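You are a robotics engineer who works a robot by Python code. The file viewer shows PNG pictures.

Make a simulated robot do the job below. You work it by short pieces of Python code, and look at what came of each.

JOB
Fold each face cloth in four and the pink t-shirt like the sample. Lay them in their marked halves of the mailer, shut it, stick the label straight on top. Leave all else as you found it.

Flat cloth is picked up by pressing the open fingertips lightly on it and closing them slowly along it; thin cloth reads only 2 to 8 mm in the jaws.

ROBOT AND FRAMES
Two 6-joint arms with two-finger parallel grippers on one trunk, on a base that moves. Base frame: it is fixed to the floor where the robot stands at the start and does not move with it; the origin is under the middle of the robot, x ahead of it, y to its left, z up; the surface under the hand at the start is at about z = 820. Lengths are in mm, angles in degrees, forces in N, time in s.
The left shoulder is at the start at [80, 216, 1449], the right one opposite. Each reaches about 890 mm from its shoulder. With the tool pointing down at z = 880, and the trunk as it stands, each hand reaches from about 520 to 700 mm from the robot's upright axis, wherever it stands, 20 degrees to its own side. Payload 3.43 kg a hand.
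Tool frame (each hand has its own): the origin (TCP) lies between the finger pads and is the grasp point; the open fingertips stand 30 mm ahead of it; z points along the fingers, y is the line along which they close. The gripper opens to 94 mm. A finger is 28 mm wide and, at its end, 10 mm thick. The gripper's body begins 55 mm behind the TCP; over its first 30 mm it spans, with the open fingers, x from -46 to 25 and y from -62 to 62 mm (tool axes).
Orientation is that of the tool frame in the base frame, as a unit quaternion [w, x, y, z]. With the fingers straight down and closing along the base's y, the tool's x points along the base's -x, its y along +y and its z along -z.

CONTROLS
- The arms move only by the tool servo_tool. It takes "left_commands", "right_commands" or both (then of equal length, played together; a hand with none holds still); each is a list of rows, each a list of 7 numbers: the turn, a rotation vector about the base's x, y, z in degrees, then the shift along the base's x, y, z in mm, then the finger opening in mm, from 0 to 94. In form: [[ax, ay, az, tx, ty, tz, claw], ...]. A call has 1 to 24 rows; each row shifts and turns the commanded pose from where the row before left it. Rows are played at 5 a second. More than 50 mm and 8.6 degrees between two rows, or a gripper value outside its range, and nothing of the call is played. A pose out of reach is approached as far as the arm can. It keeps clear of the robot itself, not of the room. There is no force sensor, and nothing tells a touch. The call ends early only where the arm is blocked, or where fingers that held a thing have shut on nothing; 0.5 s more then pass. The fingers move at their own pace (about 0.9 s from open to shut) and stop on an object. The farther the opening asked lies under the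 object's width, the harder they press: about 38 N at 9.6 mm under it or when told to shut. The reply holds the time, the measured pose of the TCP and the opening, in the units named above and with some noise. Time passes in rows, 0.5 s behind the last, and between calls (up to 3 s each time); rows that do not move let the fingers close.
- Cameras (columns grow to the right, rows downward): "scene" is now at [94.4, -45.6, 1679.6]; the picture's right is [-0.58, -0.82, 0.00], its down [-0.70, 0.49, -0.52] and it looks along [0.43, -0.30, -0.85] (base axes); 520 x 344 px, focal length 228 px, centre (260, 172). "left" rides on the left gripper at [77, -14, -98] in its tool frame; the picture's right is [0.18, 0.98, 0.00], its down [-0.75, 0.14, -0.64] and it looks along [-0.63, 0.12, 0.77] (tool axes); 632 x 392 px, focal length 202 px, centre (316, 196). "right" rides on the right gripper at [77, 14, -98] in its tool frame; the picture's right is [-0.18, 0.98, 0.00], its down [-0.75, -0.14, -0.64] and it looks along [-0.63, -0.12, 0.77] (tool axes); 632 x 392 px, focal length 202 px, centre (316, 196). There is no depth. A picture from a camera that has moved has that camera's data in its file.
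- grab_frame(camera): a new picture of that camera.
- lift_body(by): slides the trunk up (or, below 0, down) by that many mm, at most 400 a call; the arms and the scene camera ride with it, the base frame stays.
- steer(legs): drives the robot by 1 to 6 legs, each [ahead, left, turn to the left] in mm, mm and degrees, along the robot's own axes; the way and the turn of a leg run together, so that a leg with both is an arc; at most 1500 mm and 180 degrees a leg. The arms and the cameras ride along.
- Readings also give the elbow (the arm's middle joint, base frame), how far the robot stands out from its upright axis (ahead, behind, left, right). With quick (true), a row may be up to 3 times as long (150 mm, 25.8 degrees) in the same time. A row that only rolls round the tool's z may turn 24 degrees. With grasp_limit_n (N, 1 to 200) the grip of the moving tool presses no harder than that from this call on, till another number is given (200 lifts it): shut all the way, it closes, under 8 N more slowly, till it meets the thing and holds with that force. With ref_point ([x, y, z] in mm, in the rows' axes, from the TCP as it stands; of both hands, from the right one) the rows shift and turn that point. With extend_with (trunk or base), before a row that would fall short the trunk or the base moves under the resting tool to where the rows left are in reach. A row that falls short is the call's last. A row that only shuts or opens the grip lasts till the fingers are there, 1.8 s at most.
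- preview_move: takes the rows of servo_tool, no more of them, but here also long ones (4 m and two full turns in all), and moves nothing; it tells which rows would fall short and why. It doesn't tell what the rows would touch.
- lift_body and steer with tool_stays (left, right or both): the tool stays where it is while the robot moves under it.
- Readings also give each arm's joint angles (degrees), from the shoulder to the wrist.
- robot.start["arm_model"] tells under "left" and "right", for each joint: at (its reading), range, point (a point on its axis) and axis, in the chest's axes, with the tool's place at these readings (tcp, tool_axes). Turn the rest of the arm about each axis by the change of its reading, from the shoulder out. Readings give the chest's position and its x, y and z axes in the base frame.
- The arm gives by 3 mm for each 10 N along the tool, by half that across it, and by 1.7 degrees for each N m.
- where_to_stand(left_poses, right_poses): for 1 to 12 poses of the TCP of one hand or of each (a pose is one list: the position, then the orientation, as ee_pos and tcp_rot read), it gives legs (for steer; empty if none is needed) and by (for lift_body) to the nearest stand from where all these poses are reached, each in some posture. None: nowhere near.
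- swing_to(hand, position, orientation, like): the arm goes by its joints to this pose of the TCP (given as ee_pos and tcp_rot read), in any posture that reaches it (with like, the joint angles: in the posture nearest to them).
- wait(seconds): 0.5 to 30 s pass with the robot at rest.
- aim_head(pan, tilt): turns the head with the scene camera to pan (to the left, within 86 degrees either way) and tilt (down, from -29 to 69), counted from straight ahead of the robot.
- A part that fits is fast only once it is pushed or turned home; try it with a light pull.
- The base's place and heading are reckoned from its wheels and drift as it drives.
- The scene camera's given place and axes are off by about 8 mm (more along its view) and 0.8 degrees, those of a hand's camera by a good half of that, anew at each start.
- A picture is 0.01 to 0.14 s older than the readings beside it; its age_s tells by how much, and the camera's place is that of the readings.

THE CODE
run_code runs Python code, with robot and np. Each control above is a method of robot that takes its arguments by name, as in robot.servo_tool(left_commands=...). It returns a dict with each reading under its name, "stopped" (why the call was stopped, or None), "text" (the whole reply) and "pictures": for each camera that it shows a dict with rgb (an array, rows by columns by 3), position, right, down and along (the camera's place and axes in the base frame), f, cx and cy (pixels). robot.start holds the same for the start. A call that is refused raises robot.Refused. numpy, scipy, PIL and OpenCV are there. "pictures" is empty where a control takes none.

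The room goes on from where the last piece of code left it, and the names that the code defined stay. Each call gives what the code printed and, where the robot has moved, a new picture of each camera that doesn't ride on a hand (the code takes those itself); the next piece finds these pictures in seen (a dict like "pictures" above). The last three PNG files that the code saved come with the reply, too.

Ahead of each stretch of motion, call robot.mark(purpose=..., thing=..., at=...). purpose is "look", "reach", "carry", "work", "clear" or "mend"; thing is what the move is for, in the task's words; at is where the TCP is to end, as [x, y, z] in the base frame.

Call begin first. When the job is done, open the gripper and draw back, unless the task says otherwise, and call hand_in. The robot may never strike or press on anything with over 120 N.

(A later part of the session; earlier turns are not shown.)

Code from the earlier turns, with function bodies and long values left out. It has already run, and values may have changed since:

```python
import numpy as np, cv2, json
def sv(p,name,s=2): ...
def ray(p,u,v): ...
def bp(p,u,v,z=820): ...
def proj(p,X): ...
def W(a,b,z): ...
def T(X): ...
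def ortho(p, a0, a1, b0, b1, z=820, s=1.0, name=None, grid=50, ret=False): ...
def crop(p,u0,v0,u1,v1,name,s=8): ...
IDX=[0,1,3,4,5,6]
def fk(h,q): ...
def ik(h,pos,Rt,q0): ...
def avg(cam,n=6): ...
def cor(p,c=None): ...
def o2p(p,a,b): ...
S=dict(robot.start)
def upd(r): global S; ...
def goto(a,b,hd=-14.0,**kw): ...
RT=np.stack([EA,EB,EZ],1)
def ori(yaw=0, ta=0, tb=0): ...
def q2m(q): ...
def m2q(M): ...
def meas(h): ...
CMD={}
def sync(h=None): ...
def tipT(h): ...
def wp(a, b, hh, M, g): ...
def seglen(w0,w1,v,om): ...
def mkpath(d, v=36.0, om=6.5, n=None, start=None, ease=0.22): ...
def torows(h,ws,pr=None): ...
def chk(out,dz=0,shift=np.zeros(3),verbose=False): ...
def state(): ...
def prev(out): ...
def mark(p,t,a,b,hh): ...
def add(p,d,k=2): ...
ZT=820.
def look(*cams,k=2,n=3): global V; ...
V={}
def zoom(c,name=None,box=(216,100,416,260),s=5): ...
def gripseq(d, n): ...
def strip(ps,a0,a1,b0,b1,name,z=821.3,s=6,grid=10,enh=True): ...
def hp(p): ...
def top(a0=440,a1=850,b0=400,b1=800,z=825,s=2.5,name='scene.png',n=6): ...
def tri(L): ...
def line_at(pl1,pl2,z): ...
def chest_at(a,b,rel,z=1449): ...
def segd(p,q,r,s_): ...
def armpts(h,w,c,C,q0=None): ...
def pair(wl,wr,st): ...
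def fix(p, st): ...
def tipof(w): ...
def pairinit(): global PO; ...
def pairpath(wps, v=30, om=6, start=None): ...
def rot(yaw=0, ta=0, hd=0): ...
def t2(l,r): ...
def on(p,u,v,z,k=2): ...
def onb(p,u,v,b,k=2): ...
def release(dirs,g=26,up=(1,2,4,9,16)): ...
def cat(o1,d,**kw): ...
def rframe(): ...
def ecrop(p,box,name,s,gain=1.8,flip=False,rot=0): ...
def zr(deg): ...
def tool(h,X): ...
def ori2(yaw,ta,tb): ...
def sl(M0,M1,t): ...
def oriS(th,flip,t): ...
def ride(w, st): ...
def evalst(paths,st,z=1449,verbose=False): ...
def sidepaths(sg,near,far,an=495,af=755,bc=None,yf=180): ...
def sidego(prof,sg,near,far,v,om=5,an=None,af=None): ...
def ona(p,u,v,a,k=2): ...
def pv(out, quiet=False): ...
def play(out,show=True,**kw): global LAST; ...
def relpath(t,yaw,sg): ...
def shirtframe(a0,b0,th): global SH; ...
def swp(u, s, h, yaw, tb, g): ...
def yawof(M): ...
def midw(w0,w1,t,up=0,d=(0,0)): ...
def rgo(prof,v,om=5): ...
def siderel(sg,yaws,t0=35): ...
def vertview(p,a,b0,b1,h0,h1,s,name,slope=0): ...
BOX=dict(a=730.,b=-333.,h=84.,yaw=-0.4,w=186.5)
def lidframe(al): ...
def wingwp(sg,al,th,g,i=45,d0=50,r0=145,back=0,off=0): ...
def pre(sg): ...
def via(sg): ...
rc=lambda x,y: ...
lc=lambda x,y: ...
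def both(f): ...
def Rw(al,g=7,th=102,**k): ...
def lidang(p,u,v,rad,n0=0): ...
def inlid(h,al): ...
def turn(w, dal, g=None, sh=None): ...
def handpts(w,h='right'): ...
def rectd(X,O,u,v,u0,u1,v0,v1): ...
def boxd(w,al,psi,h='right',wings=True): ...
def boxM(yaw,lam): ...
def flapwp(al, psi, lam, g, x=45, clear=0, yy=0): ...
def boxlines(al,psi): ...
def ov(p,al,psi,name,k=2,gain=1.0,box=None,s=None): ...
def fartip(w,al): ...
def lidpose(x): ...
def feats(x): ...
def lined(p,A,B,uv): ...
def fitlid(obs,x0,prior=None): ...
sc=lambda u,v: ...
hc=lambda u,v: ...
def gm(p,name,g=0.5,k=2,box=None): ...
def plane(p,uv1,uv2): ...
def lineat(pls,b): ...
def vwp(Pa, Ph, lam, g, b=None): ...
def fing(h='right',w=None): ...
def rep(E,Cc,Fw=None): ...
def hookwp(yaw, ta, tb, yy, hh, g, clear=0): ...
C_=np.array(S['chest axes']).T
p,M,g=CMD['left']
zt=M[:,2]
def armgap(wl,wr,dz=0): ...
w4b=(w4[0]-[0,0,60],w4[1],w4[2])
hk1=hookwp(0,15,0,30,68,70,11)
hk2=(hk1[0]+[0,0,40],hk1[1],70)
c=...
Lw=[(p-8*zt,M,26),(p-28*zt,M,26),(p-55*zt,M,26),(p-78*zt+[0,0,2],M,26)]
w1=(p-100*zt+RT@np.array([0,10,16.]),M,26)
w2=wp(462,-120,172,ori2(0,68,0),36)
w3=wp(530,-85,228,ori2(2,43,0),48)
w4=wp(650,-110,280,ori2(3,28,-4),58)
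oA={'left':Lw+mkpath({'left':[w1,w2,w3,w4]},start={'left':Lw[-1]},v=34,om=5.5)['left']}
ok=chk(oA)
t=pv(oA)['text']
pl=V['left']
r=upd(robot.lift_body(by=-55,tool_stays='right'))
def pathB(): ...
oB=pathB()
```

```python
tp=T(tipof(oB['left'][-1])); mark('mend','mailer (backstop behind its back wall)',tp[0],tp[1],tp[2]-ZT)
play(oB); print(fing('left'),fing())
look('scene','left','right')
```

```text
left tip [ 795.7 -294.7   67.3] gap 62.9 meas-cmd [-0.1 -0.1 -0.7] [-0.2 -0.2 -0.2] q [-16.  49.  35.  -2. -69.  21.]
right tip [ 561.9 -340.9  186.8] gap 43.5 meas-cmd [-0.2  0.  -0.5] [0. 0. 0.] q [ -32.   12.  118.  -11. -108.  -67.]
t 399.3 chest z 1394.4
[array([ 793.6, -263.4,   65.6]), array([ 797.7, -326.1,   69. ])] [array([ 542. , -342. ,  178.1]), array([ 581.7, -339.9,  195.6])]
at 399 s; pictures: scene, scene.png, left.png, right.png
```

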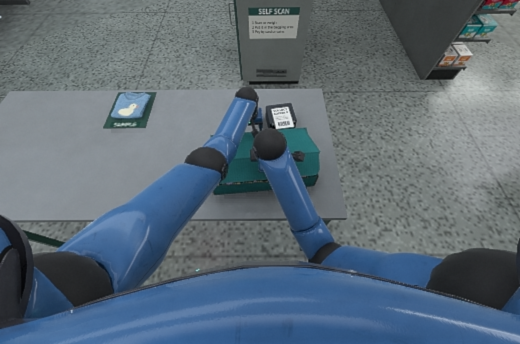

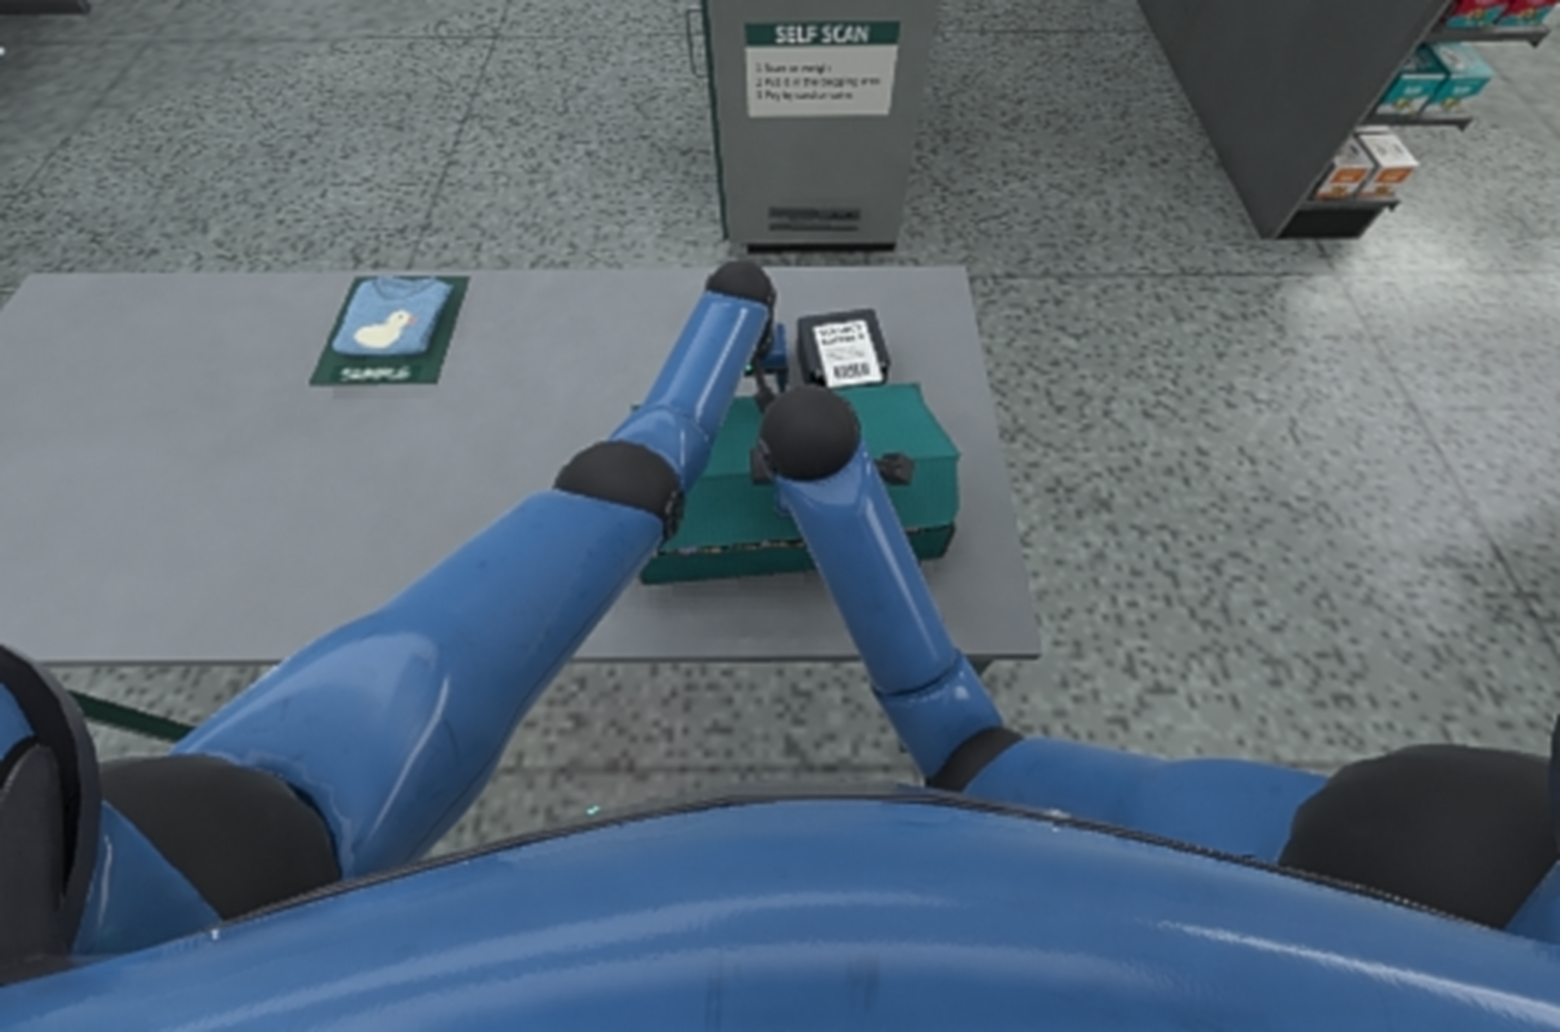

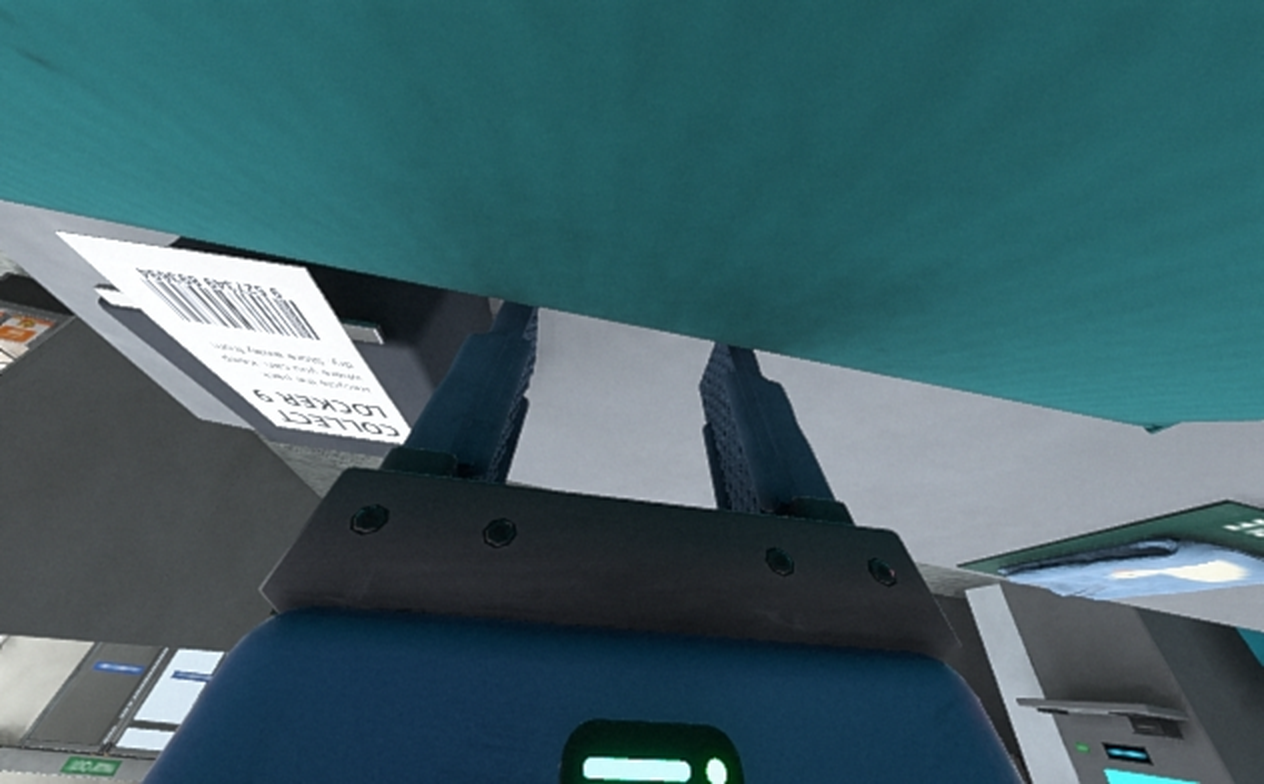

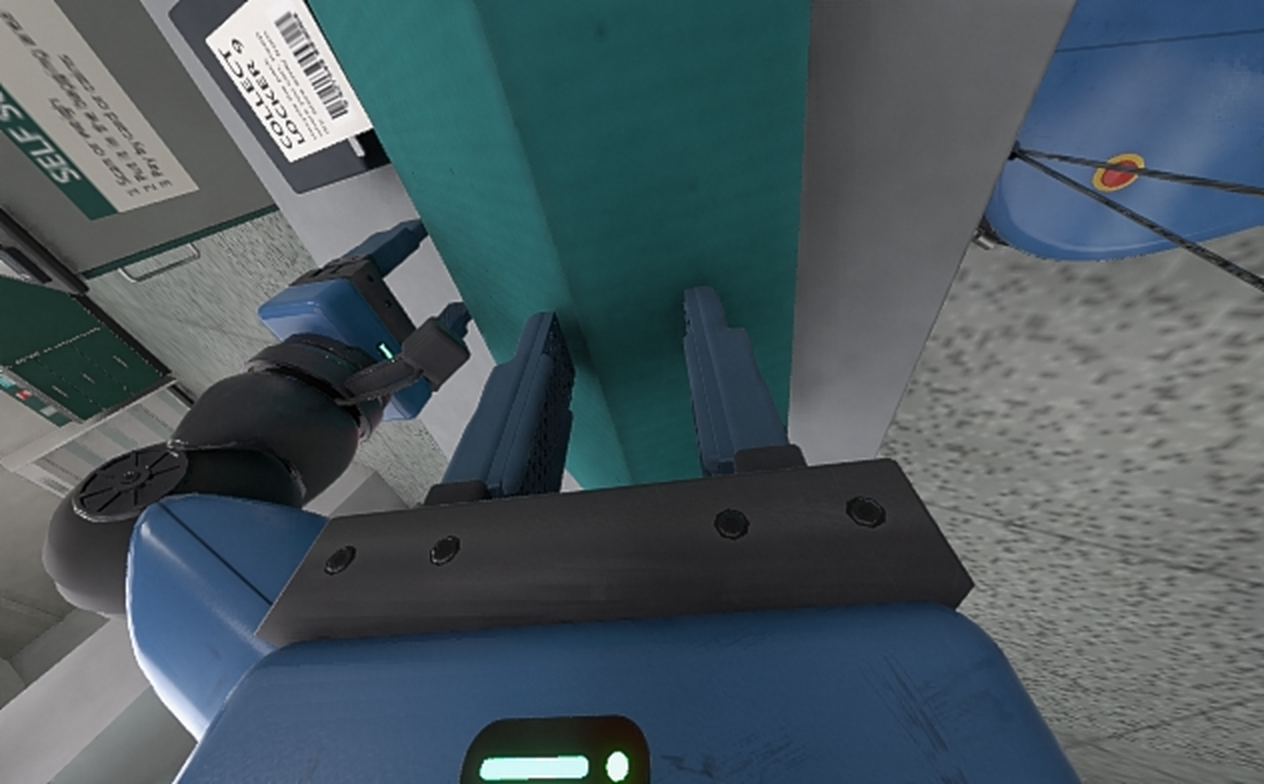

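```python
LBL5=V['left']
O0,r0,n0,y0=lidframe(0); pL,ML,gL=CMD['left']; pR,MR,gR=CMD['right']
P0=fing(w=CMD['right'])[0]; yP=(P0-O0)@y0; print('rho,y',np.hypot((P0-O0)@r0,P0[2]-84),yP)
eR=(RT.T@MR)[:,1]; eR=eR*np.sign(eR@r0)
def rpose(pull,al,psi,g,drho,M=None,x=33.3):
    O,r,n,y=lidframe(al); Pp=np.radians(psi); f=r*np.cos(Pp)+n*np.sin(Pp); no=r*np.sin(Pp)-n*np.cos(Pp)
    v=229*r+x*f+3.3*no; v=v*(1+drho/np.linalg.norm(v)); P=O+v+yP*y+pull*r0
    M=MR if M is None else M; e=(RT.T@M)[:,1]; e=e*np.sign(e@r0)
    return wp(*(P-g/2*e),M,g)
def lpose(pull): return (pL+RT@((10+pull)*r0-12*y0),ML,gL)
print(fing(w=rpose(0,30,73.5,43.5,0)),P0)
Lr=[(pL+RT@(10*t*r0-12*t*y0),ML,gL) for t in (0.25,0.7,1)]
Rr=[rpose(0,30,73.5,g,0) for g in (47,52,56)]
m=11
for i in range(m):
    t=0.5-0.5*np.cos(np.pi*(i+1)/m); t=0.35*(i+1)/m+0.65*t
    Lr.append(lpose(35*t)); Rr.append(rpose(35*t,30-6*t,73.5+31.5*t,58,-3*t))
o={'left':Lr,'right':Rr}; ok=chk(o); t=pv(o)['text']; print([armgap(l,r_) for l,r_ in zip(Lr,Rr)][::3],armgap(Lr[-1],Rr[-1]))
if ok and 'every row is in reach' in t:
    tp=T(tipof(Rr[-1])); mark('work','mailer tuck flap',tp[0],tp[1],tp[2]-ZT)
    play(o); print(fing('left'),fing())
    look('scene','left','right'); zoom('scene','scene.png',(190,120,350,230),8); gm(V['right'],'right.png',0.7)
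```

```text
rho,y 243.417644021154 1.378614953770534
[array([ 541.9, -342. ,  178. ]), array([ 581.7, -340. ,  195.5])] [ 542.4 -342.   178.7]
left rows 14 err 0.0 [] min [-18.  38.  36.  -3. -78.  22.] max [-16.  49.  55.  -3. -69.  24.] step [1. 1. 2. 0. 1. 1.]
right rows 14 err 0.0 [] min [ -34.    7.  117.  -12. -108.  -67.] max [ -32.   13.  118.  -11. -104.  -65.] step [0. 1. 0. 0. 1. 0.]
PV: every row is in reach
[(119, 72), (108, 56), (109, 52), (110, 49), (110, 48)] (110, 48)
left tip [ 755.9 -309.8   71.6] gap 62.9 meas-cmd [3.6 0.5 3.5] [-0.2 -0.9 -0.3] q [-18.  38.  56.  -3. -78.  23.]
right tip [ 542.3 -342.6  155.8] gap 59.4 meas-cmd [-1.   0.   0.2] [-0.   0.4  0.3] q [ -34.    7.  118.  -11. -104.  -65.]
t 402.4 chest z 1394.4
[array([ 753.9, -278.5,   69.8]), array([ 757.8, -341.1,   73.3])] [array([ 515.1, -344.2,  144. ]), array([ 569.5, -341.1,  167.5])]
at 402 s; pictures: scene, left.png, scene.png, right.png
```

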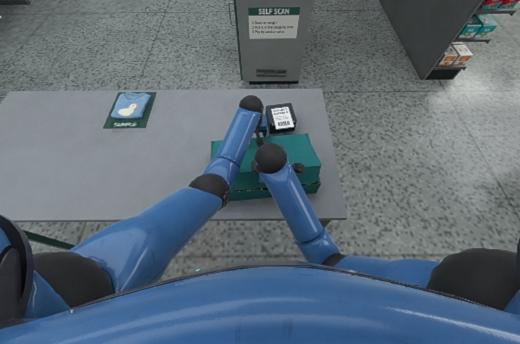

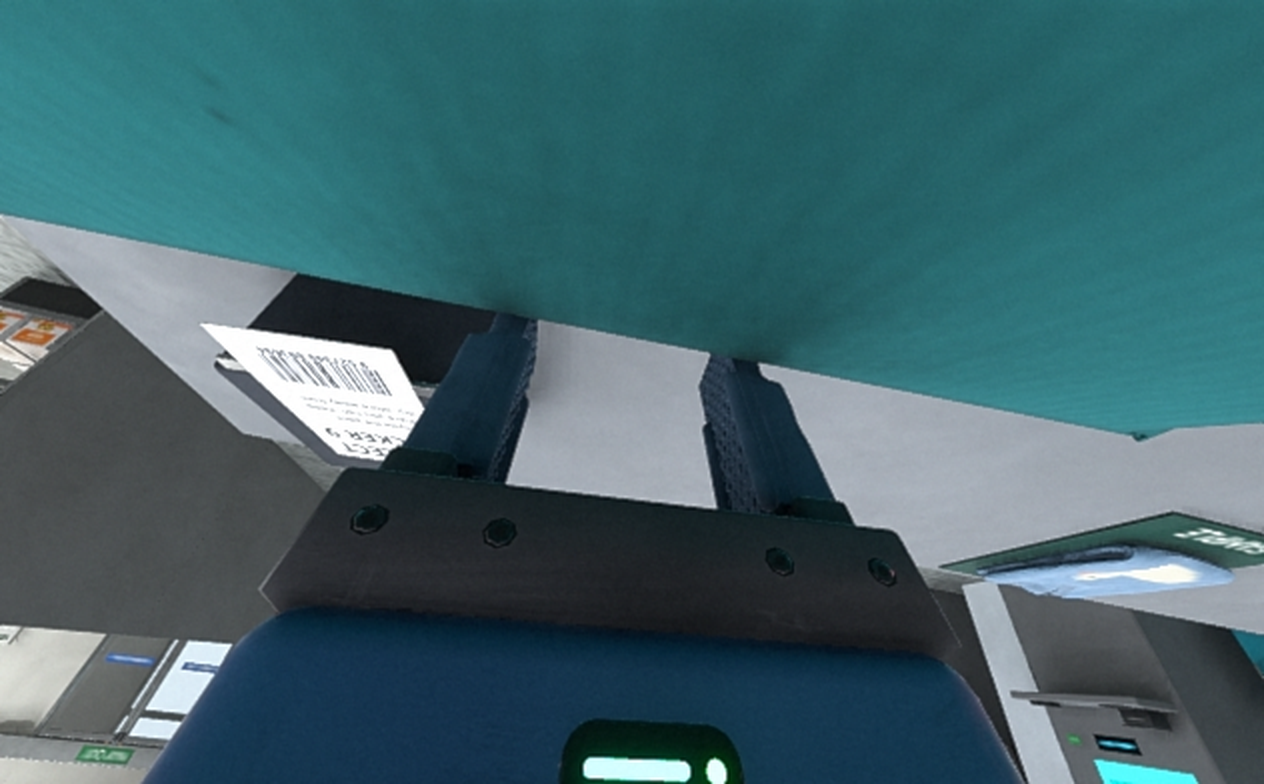

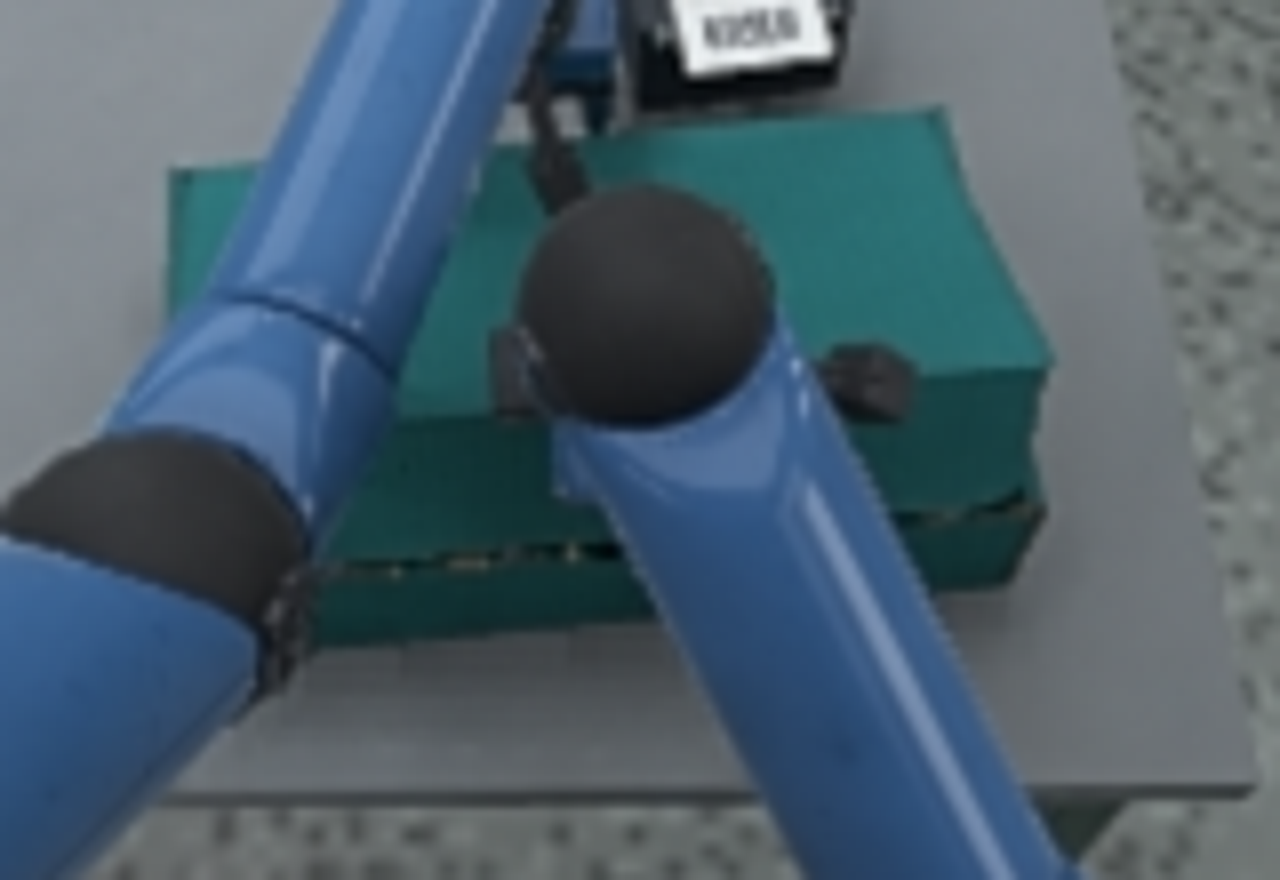

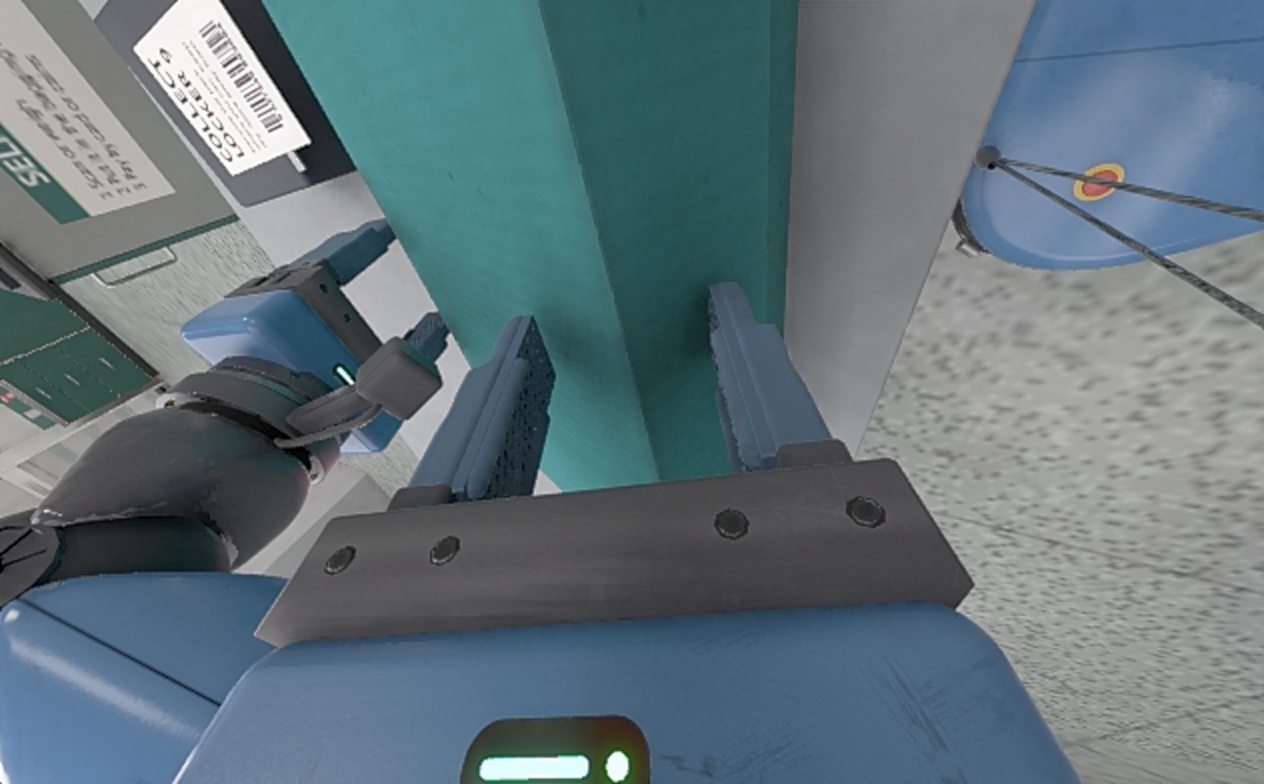

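```python
ps,pr,pl=V['scene'],V['right'],V['left']
print('back corners',on(ps,*sc(168,170),ZT+85,1),on(ps,*sc(946,104),ZT+85,1))
print('hinge R',on(pr,264,0,ZT+87),on(pr,470,365,ZT+87),'hinge L',on(pl,0,214,ZT+86),on(pl,620,335,ZT+86),on(pl,1138,436,ZT+86))
print('front bottom',on(ps,*sc(320,648),ZT,1),on(ps,*sc(1008,588),ZT,1),on(pr,798,0,ZT),on(pr,784,330,ZT),'front top R',on(ps,*sc(1044,505),ZT+85,1))
E=[plane(ps,sc(350,557),sc(980,503)),plane(pr,hc(769,0),hc(766,320))]
Cc=[plane(ps,sc(410,420),sc(1040,366)),plane(pr,hc(539,0),hc(660,480))]
rep(E,Cc)
for hh in (95,100,105,110): print(hh,on(pr,767,180,ZT+hh),on(ps,*sc(660,530),ZT+hh,1))
for hh in (172,176,180): print(hh,on(pr,590,200,ZT+hh))
```

```text
back corners [ 722.1 -129.4  905. ] [ 755.3 -526.5  905. ]
hinge R [ 745.3 -456.   907. ] [ 728.4 -238.8  907. ] hinge L [ 750.7 -487.9  906. ] [ 736.4 -313.4  906. ] [ 721.6 -134.5  906. ]
front bottom [ 496.5 -206.7  820. ] [ 521.6 -543.8  820. ] [ 513.  -423.7  820. ] [ 498.9 -248.1  820. ] front top R [ 524.5 -543.1  905. ]
-170 edge [486.7 113.6] [-0.  0.] crease [500.6 202.8] [-0.  0.] front  len 90.3 slope 81.1
-260 edge [494.2 112. ] [-0.  0.] crease [505.8 206. ] [-0.  0.] front  len 94.7 slope 83.0
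-340 edge [500.8 110.6] [0. 0.] crease [510.4 208.8] [-0.  0.] front  len 98.7 slope 84.4
-420 edge [507.5 109.1] [0. 0.] crease [515.  211.6] [-0.  0.] front  len 102.8 slope 85.8
95 [ 506.3 -375.1  915. ] [ 510.6 -368.6  915. ]
100 [ 505.6 -376.4  920. ] [ 508.2 -368.3  920. ]
105 [ 504.9 -377.8  925. ] [ 505.8 -368.   925. ]
110 [ 504.2 -379.2  930. ] [ 503.4 -367.7  930. ]
172 [ 537.4 -392.6  992. ]
176 [ 535.  -393.9  996. ]
180 [ 532.7 -395.2 1000. ]
at 402 s; pictures: none, as the robot has not moved
```

```python
Lr=[];Rr=[]
for t in (0.2,0.55,0.85,1):
    Lr.append(lpose(35+5*t)); Rr.append(rpose(35,24-2*t,105,58,-3-3*t))
o={'left':Lr,'right':Rr}; ok=chk(o); t=pv(o)['text']; print(armgap(Lr[-1],Rr[-1]))
if ok and 'every row is in reach' in t:
    play(o); print(fing('left'),fing())
    look('scene','left','right'); zoom('scene','scene.png',(190,120,350,230),8); gm(V['right'],'right.png',0.7); gm(avg('right',6),'a.png',0.6,6,(320,0,440,170))
```

```text
left rows 4 err 0.0 [] min [-19.  37.  55.  -3. -79.  24.] max [-18.  38.  57.  -3. -79.  24.] step [0. 0. 1. 0. 1. 0.]
right rows 4 err 0.0 [] min [ -34.    7.  117.  -12. -103.  -65.] max [ -34.    7.  117.  -12. -102.  -65.] step [0. 0. 0. 0. 1. 0.]
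PV: every row is in reach
(109, 42)
left tip [ 751.5 -310.3   71.6] gap 62.9 meas-cmd [4.2 0.4 3.5] [-0.3 -0.9 -0.2] q [-18.  37.  57.  -3. -79.  23.]
right tip [ 541.9 -342.8  147.2] gap 59.4 meas-cmd [-2.2 -0.2 -0.1] [0.  0.7 0.3] q [ -34.    7.  117.  -11. -103.  -65.]
t 403.6 chest z 1394.5
[array([ 749.4, -278.9,   69.8]), array([ 753.5, -341.6,   73.4])] [array([ 514.6, -344.3,  135.6]), array([ 569.2, -341.2,  158.8])]
at 404 s; pictures: scene, scene.png, right.png, a.png
```

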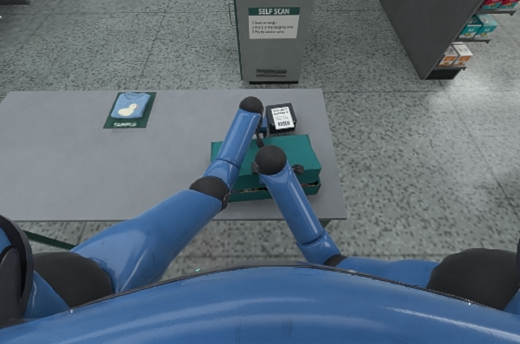

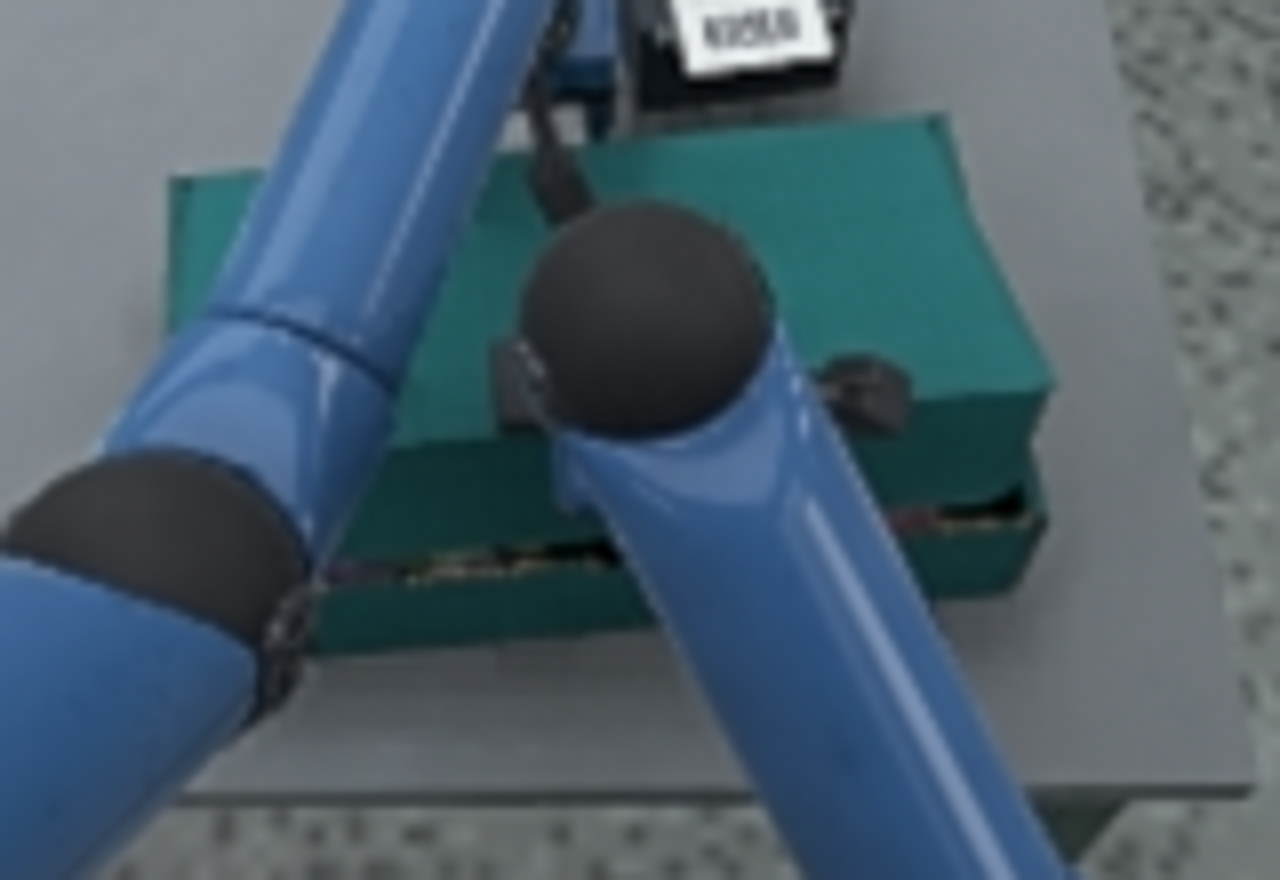

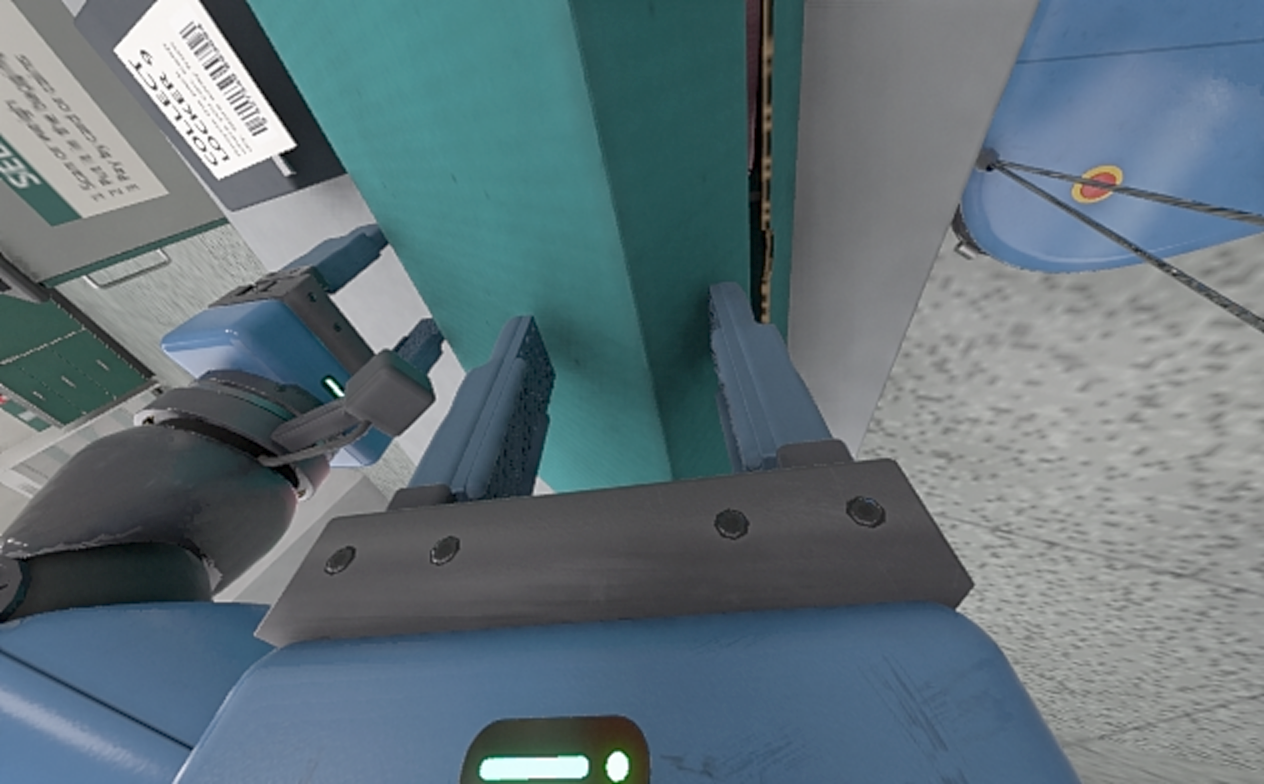

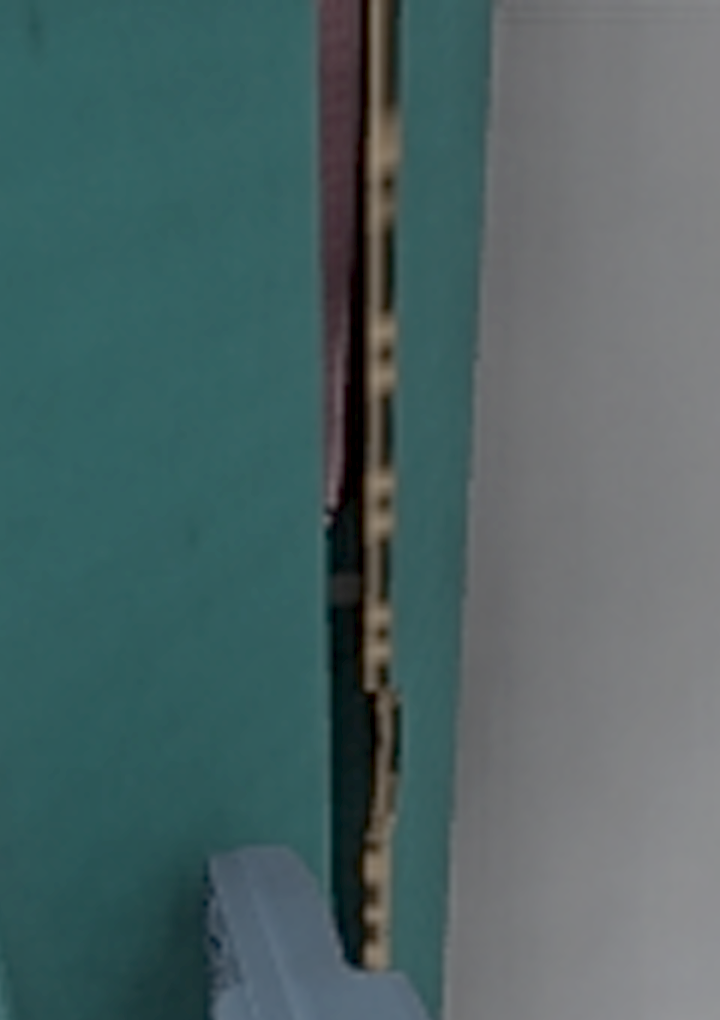

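```python
Rr=[rpose(35,22-6.2*t,105,58,-6) for t in (0.1,0.3,0.55,0.8,0.95,1)]
o={'right':Rr}; ok=chk(o); t=pv(o)['text']; print(armgap(CMD['left'],Rr[-1]))
if ok and 'every row is in reach' in t:
    tp=T(tipof(Rr[-1])); mark('work','mailer lid',tp[0],tp[1],tp[2]-ZT)
    play(o); print(fing('left'),fing())
    look('scene','left','right'); zoom('scene','scene.png',(190,120,350,230),8); gm(V['right'],'right.png',0.7); gm(avg('right',6),'a.png',0.6,6,(320,0,440,170))
```

```text
right rows 6 err 0.0 [] min [ -34.    5.  115.  -12. -102.  -65.] max [-34.   6. 116. -12. -98. -64.] step [0. 1. 1. 0. 1. 0.]
PV: every row is in reach
(115, 52)
left tip [ 750.6 -310.2   71.5] gap 62.9 meas-cmd [3.4 0.5 3.4] [-0.3 -0.9 -0.2] q [-18.  37.  57.  -3. -79.  24.]
right tip [ 537.7 -343.1  123.8] gap 59.1 meas-cmd [-2.1 -0.  -0.1] [-0.3  0.5  0.2] q [-34.   4. 115. -12. -99. -64.]
t 405.6 chest z 1394.4
[array([ 748.6, -278.8,   69.7]), array([ 752.6, -341.5,   73.3])] [array([ 510.6, -344.6,  112.2]), array([ 564.8, -341.5,  135.5])]
at 406 s; pictures: scene, scene.png, right.png, a.png
```

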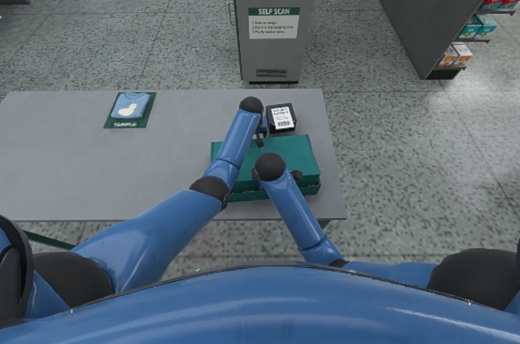

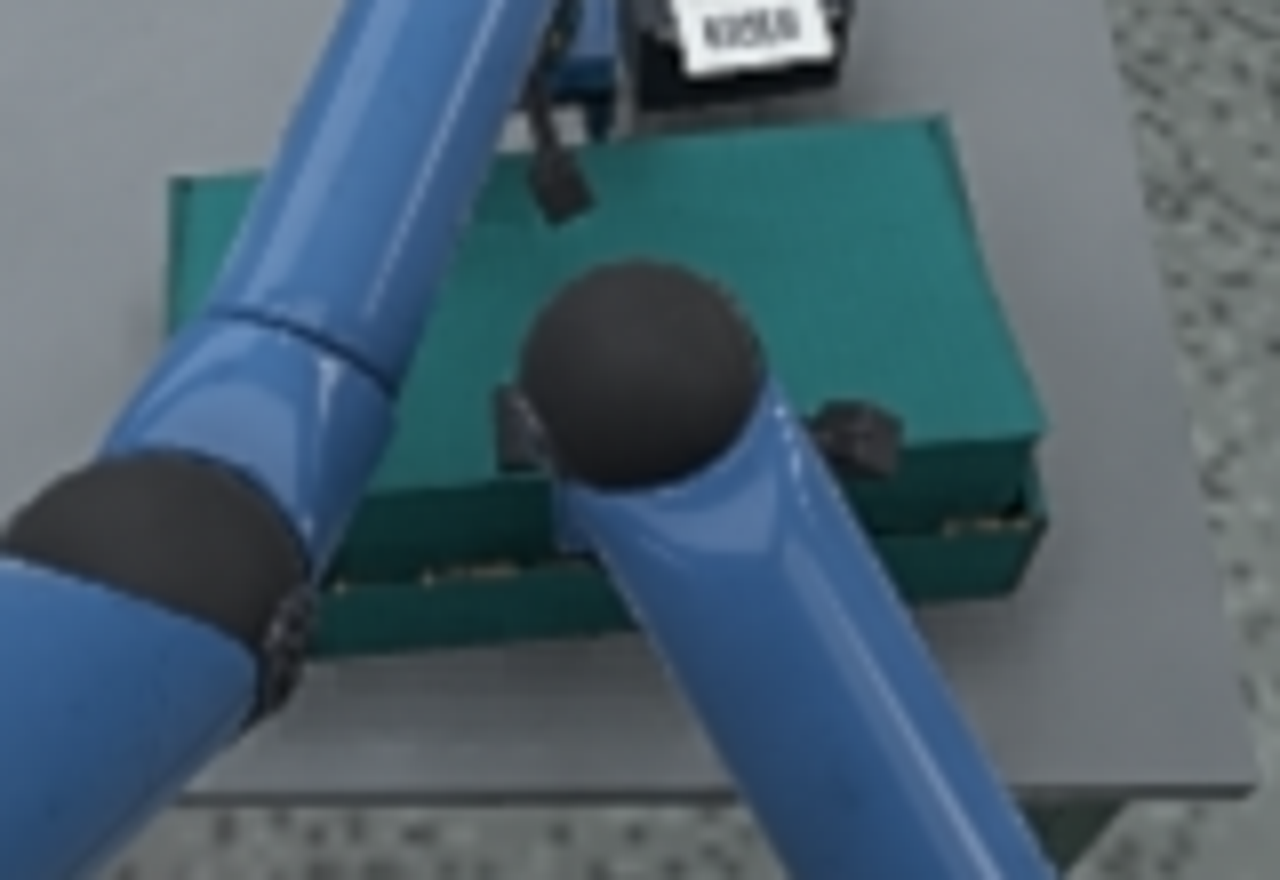

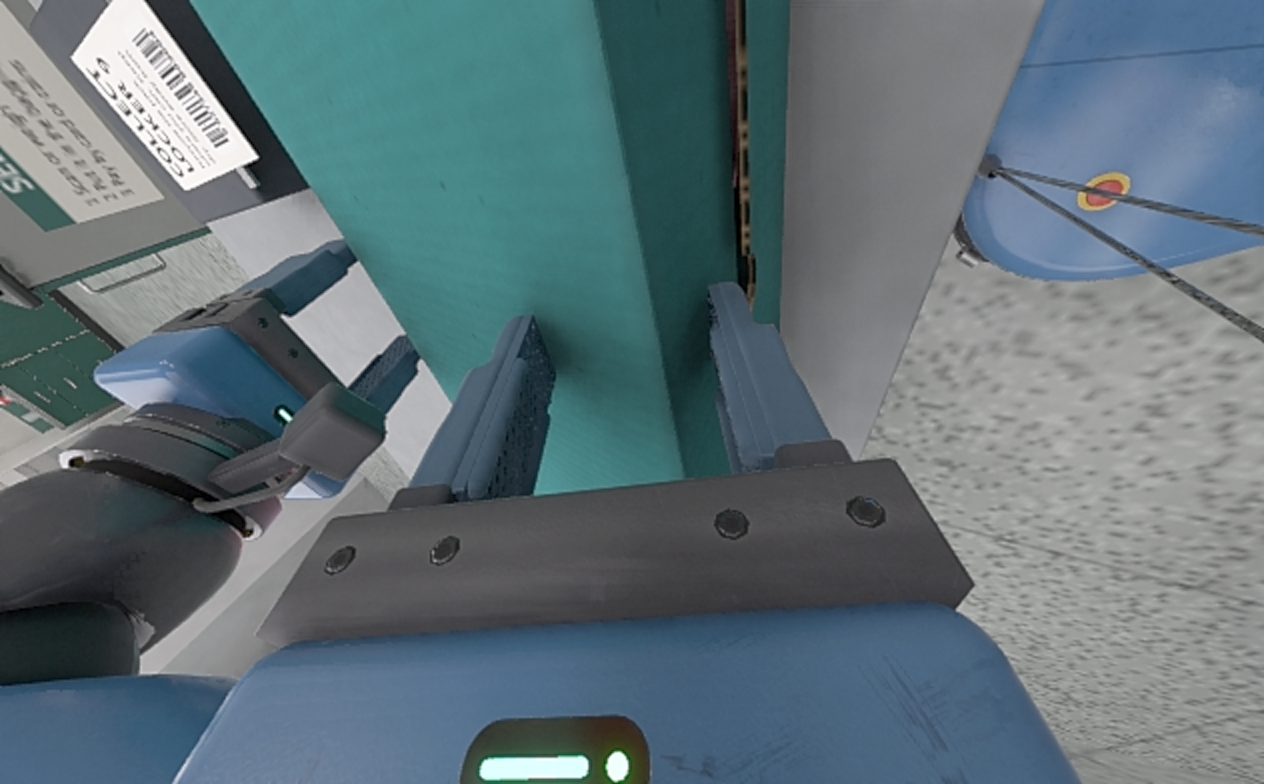

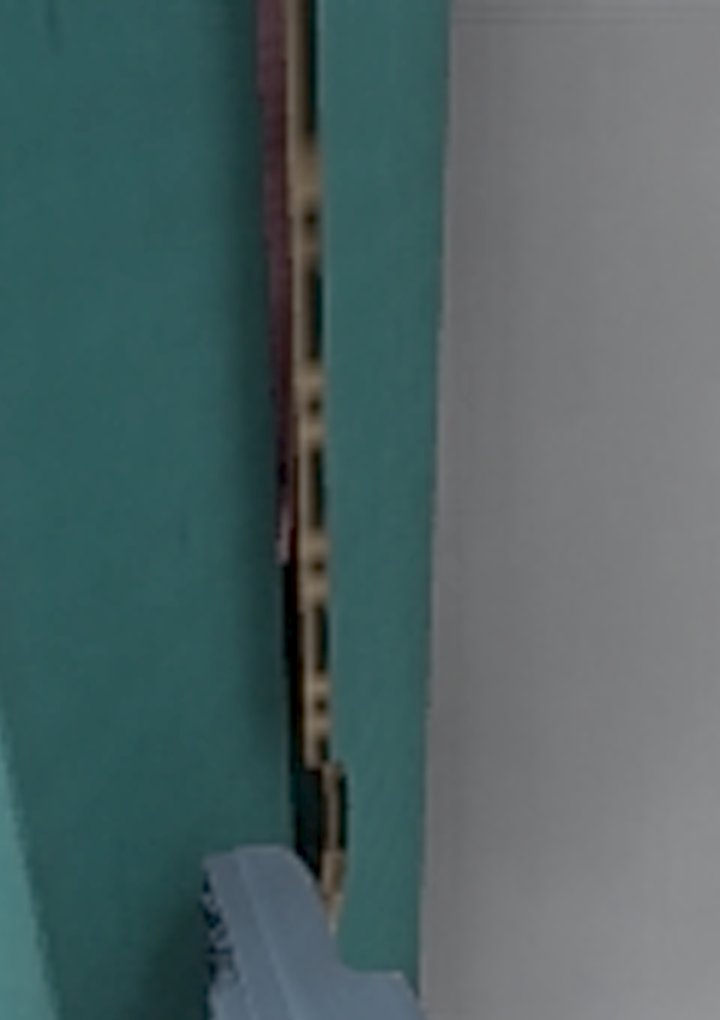

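```python
BOX.update(a=731.,b=-328.5,yaw=4.7); O0,r0,n0,y0=lidframe(0)
F0=fing(w=CMD['right'])[1]; rho=np.hypot((F0-O0)@r0,F0[2]-84); ph0=np.degrees(np.arctan2(F0[2]-84,(F0-O0)@r0)); yF=(F0-O0)@y0; print(rho,ph0,yF)
def fpose(ph,g,dr=0):
    P=O0+(rho+dr)*(np.cos(np.radians(ph))*r0+np.sin(np.radians(ph))*np.array([0,0,1.]))+yF*y0
    return wp(*(P+g/2*eR),MR,g)
seq=[(ph0-.6,59,.3),(ph0-1.6,65,1),(ph0-2.6,73,2),(ph0-3.8,81,2.5),(ph0-5.6,82,2.5),(9,82,2.5),(6.5,82,2.5),(4.3,82,2.5),(2.5,82,2.5),(1.2,82,2.5),(0.4,82,2.5)]
Rr=[fpose(*s) for s in seq]
o={'right':Rr}; ok=chk(o); t=pv(o)['text']; print(armgap(CMD['left'],Rr[-1])); print([boxd(w,0,90,'right',False)['front'] for w in Rr], fing(w=Rr[-1]))
if ok and 'every row is in reach' in t:
    tp=T(tipof(Rr[-1])); mark('work','mailer lid',tp[0],tp[1],tp[2]-ZT)
    play(o); print(fing('left'),fing())
    look('scene','left','right'); zoom('scene','scene.png',(190,120,350,230),8); gm(V['right'],'right.png',0.7)
```

```text
172.83427897804364 17.405384942548558 0.4147410514624271
right rows 11 err 0.0 [] min [-36.  -1. 111. -12. -98. -63.] max [-34.   4. 115. -12. -89. -60.] step [0. 1. 1. 0. 1. 1.]
PV: every row is in reach
(133, 77)
[22, 16, 14, 13, 12, 14, 15, 15, 16, 16, 16] [array([ 481.3, -346.4,   52.2]), array([ 556.2, -342.5,   85.2])]
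left tip [ 746.7 -310.4   67.2] gap 62.9 meas-cmd [-0.2  0.2 -0.8] [-0.2 -0.2 -0.2] q [-18.  37.  57.  -3. -79.  24.]
right tip [ 519.3 -344.3   68.5] gap 80.7 meas-cmd [ 0.5  0.2 -0.3] [-0.1 -0.1  0.1] q [-36.  -1. 111. -12. -89. -60.]
t 408.1 chest z 1394.5
[array([ 744.7, -279.1,   65.5]), array([ 748.8, -341.8,   68.9])] [array([ 482.5, -346.3,   52.2]), array([ 556.2, -342.2,   84.8])]
at 408 s; pictures: scene, left.png, scene.png, right.png
```

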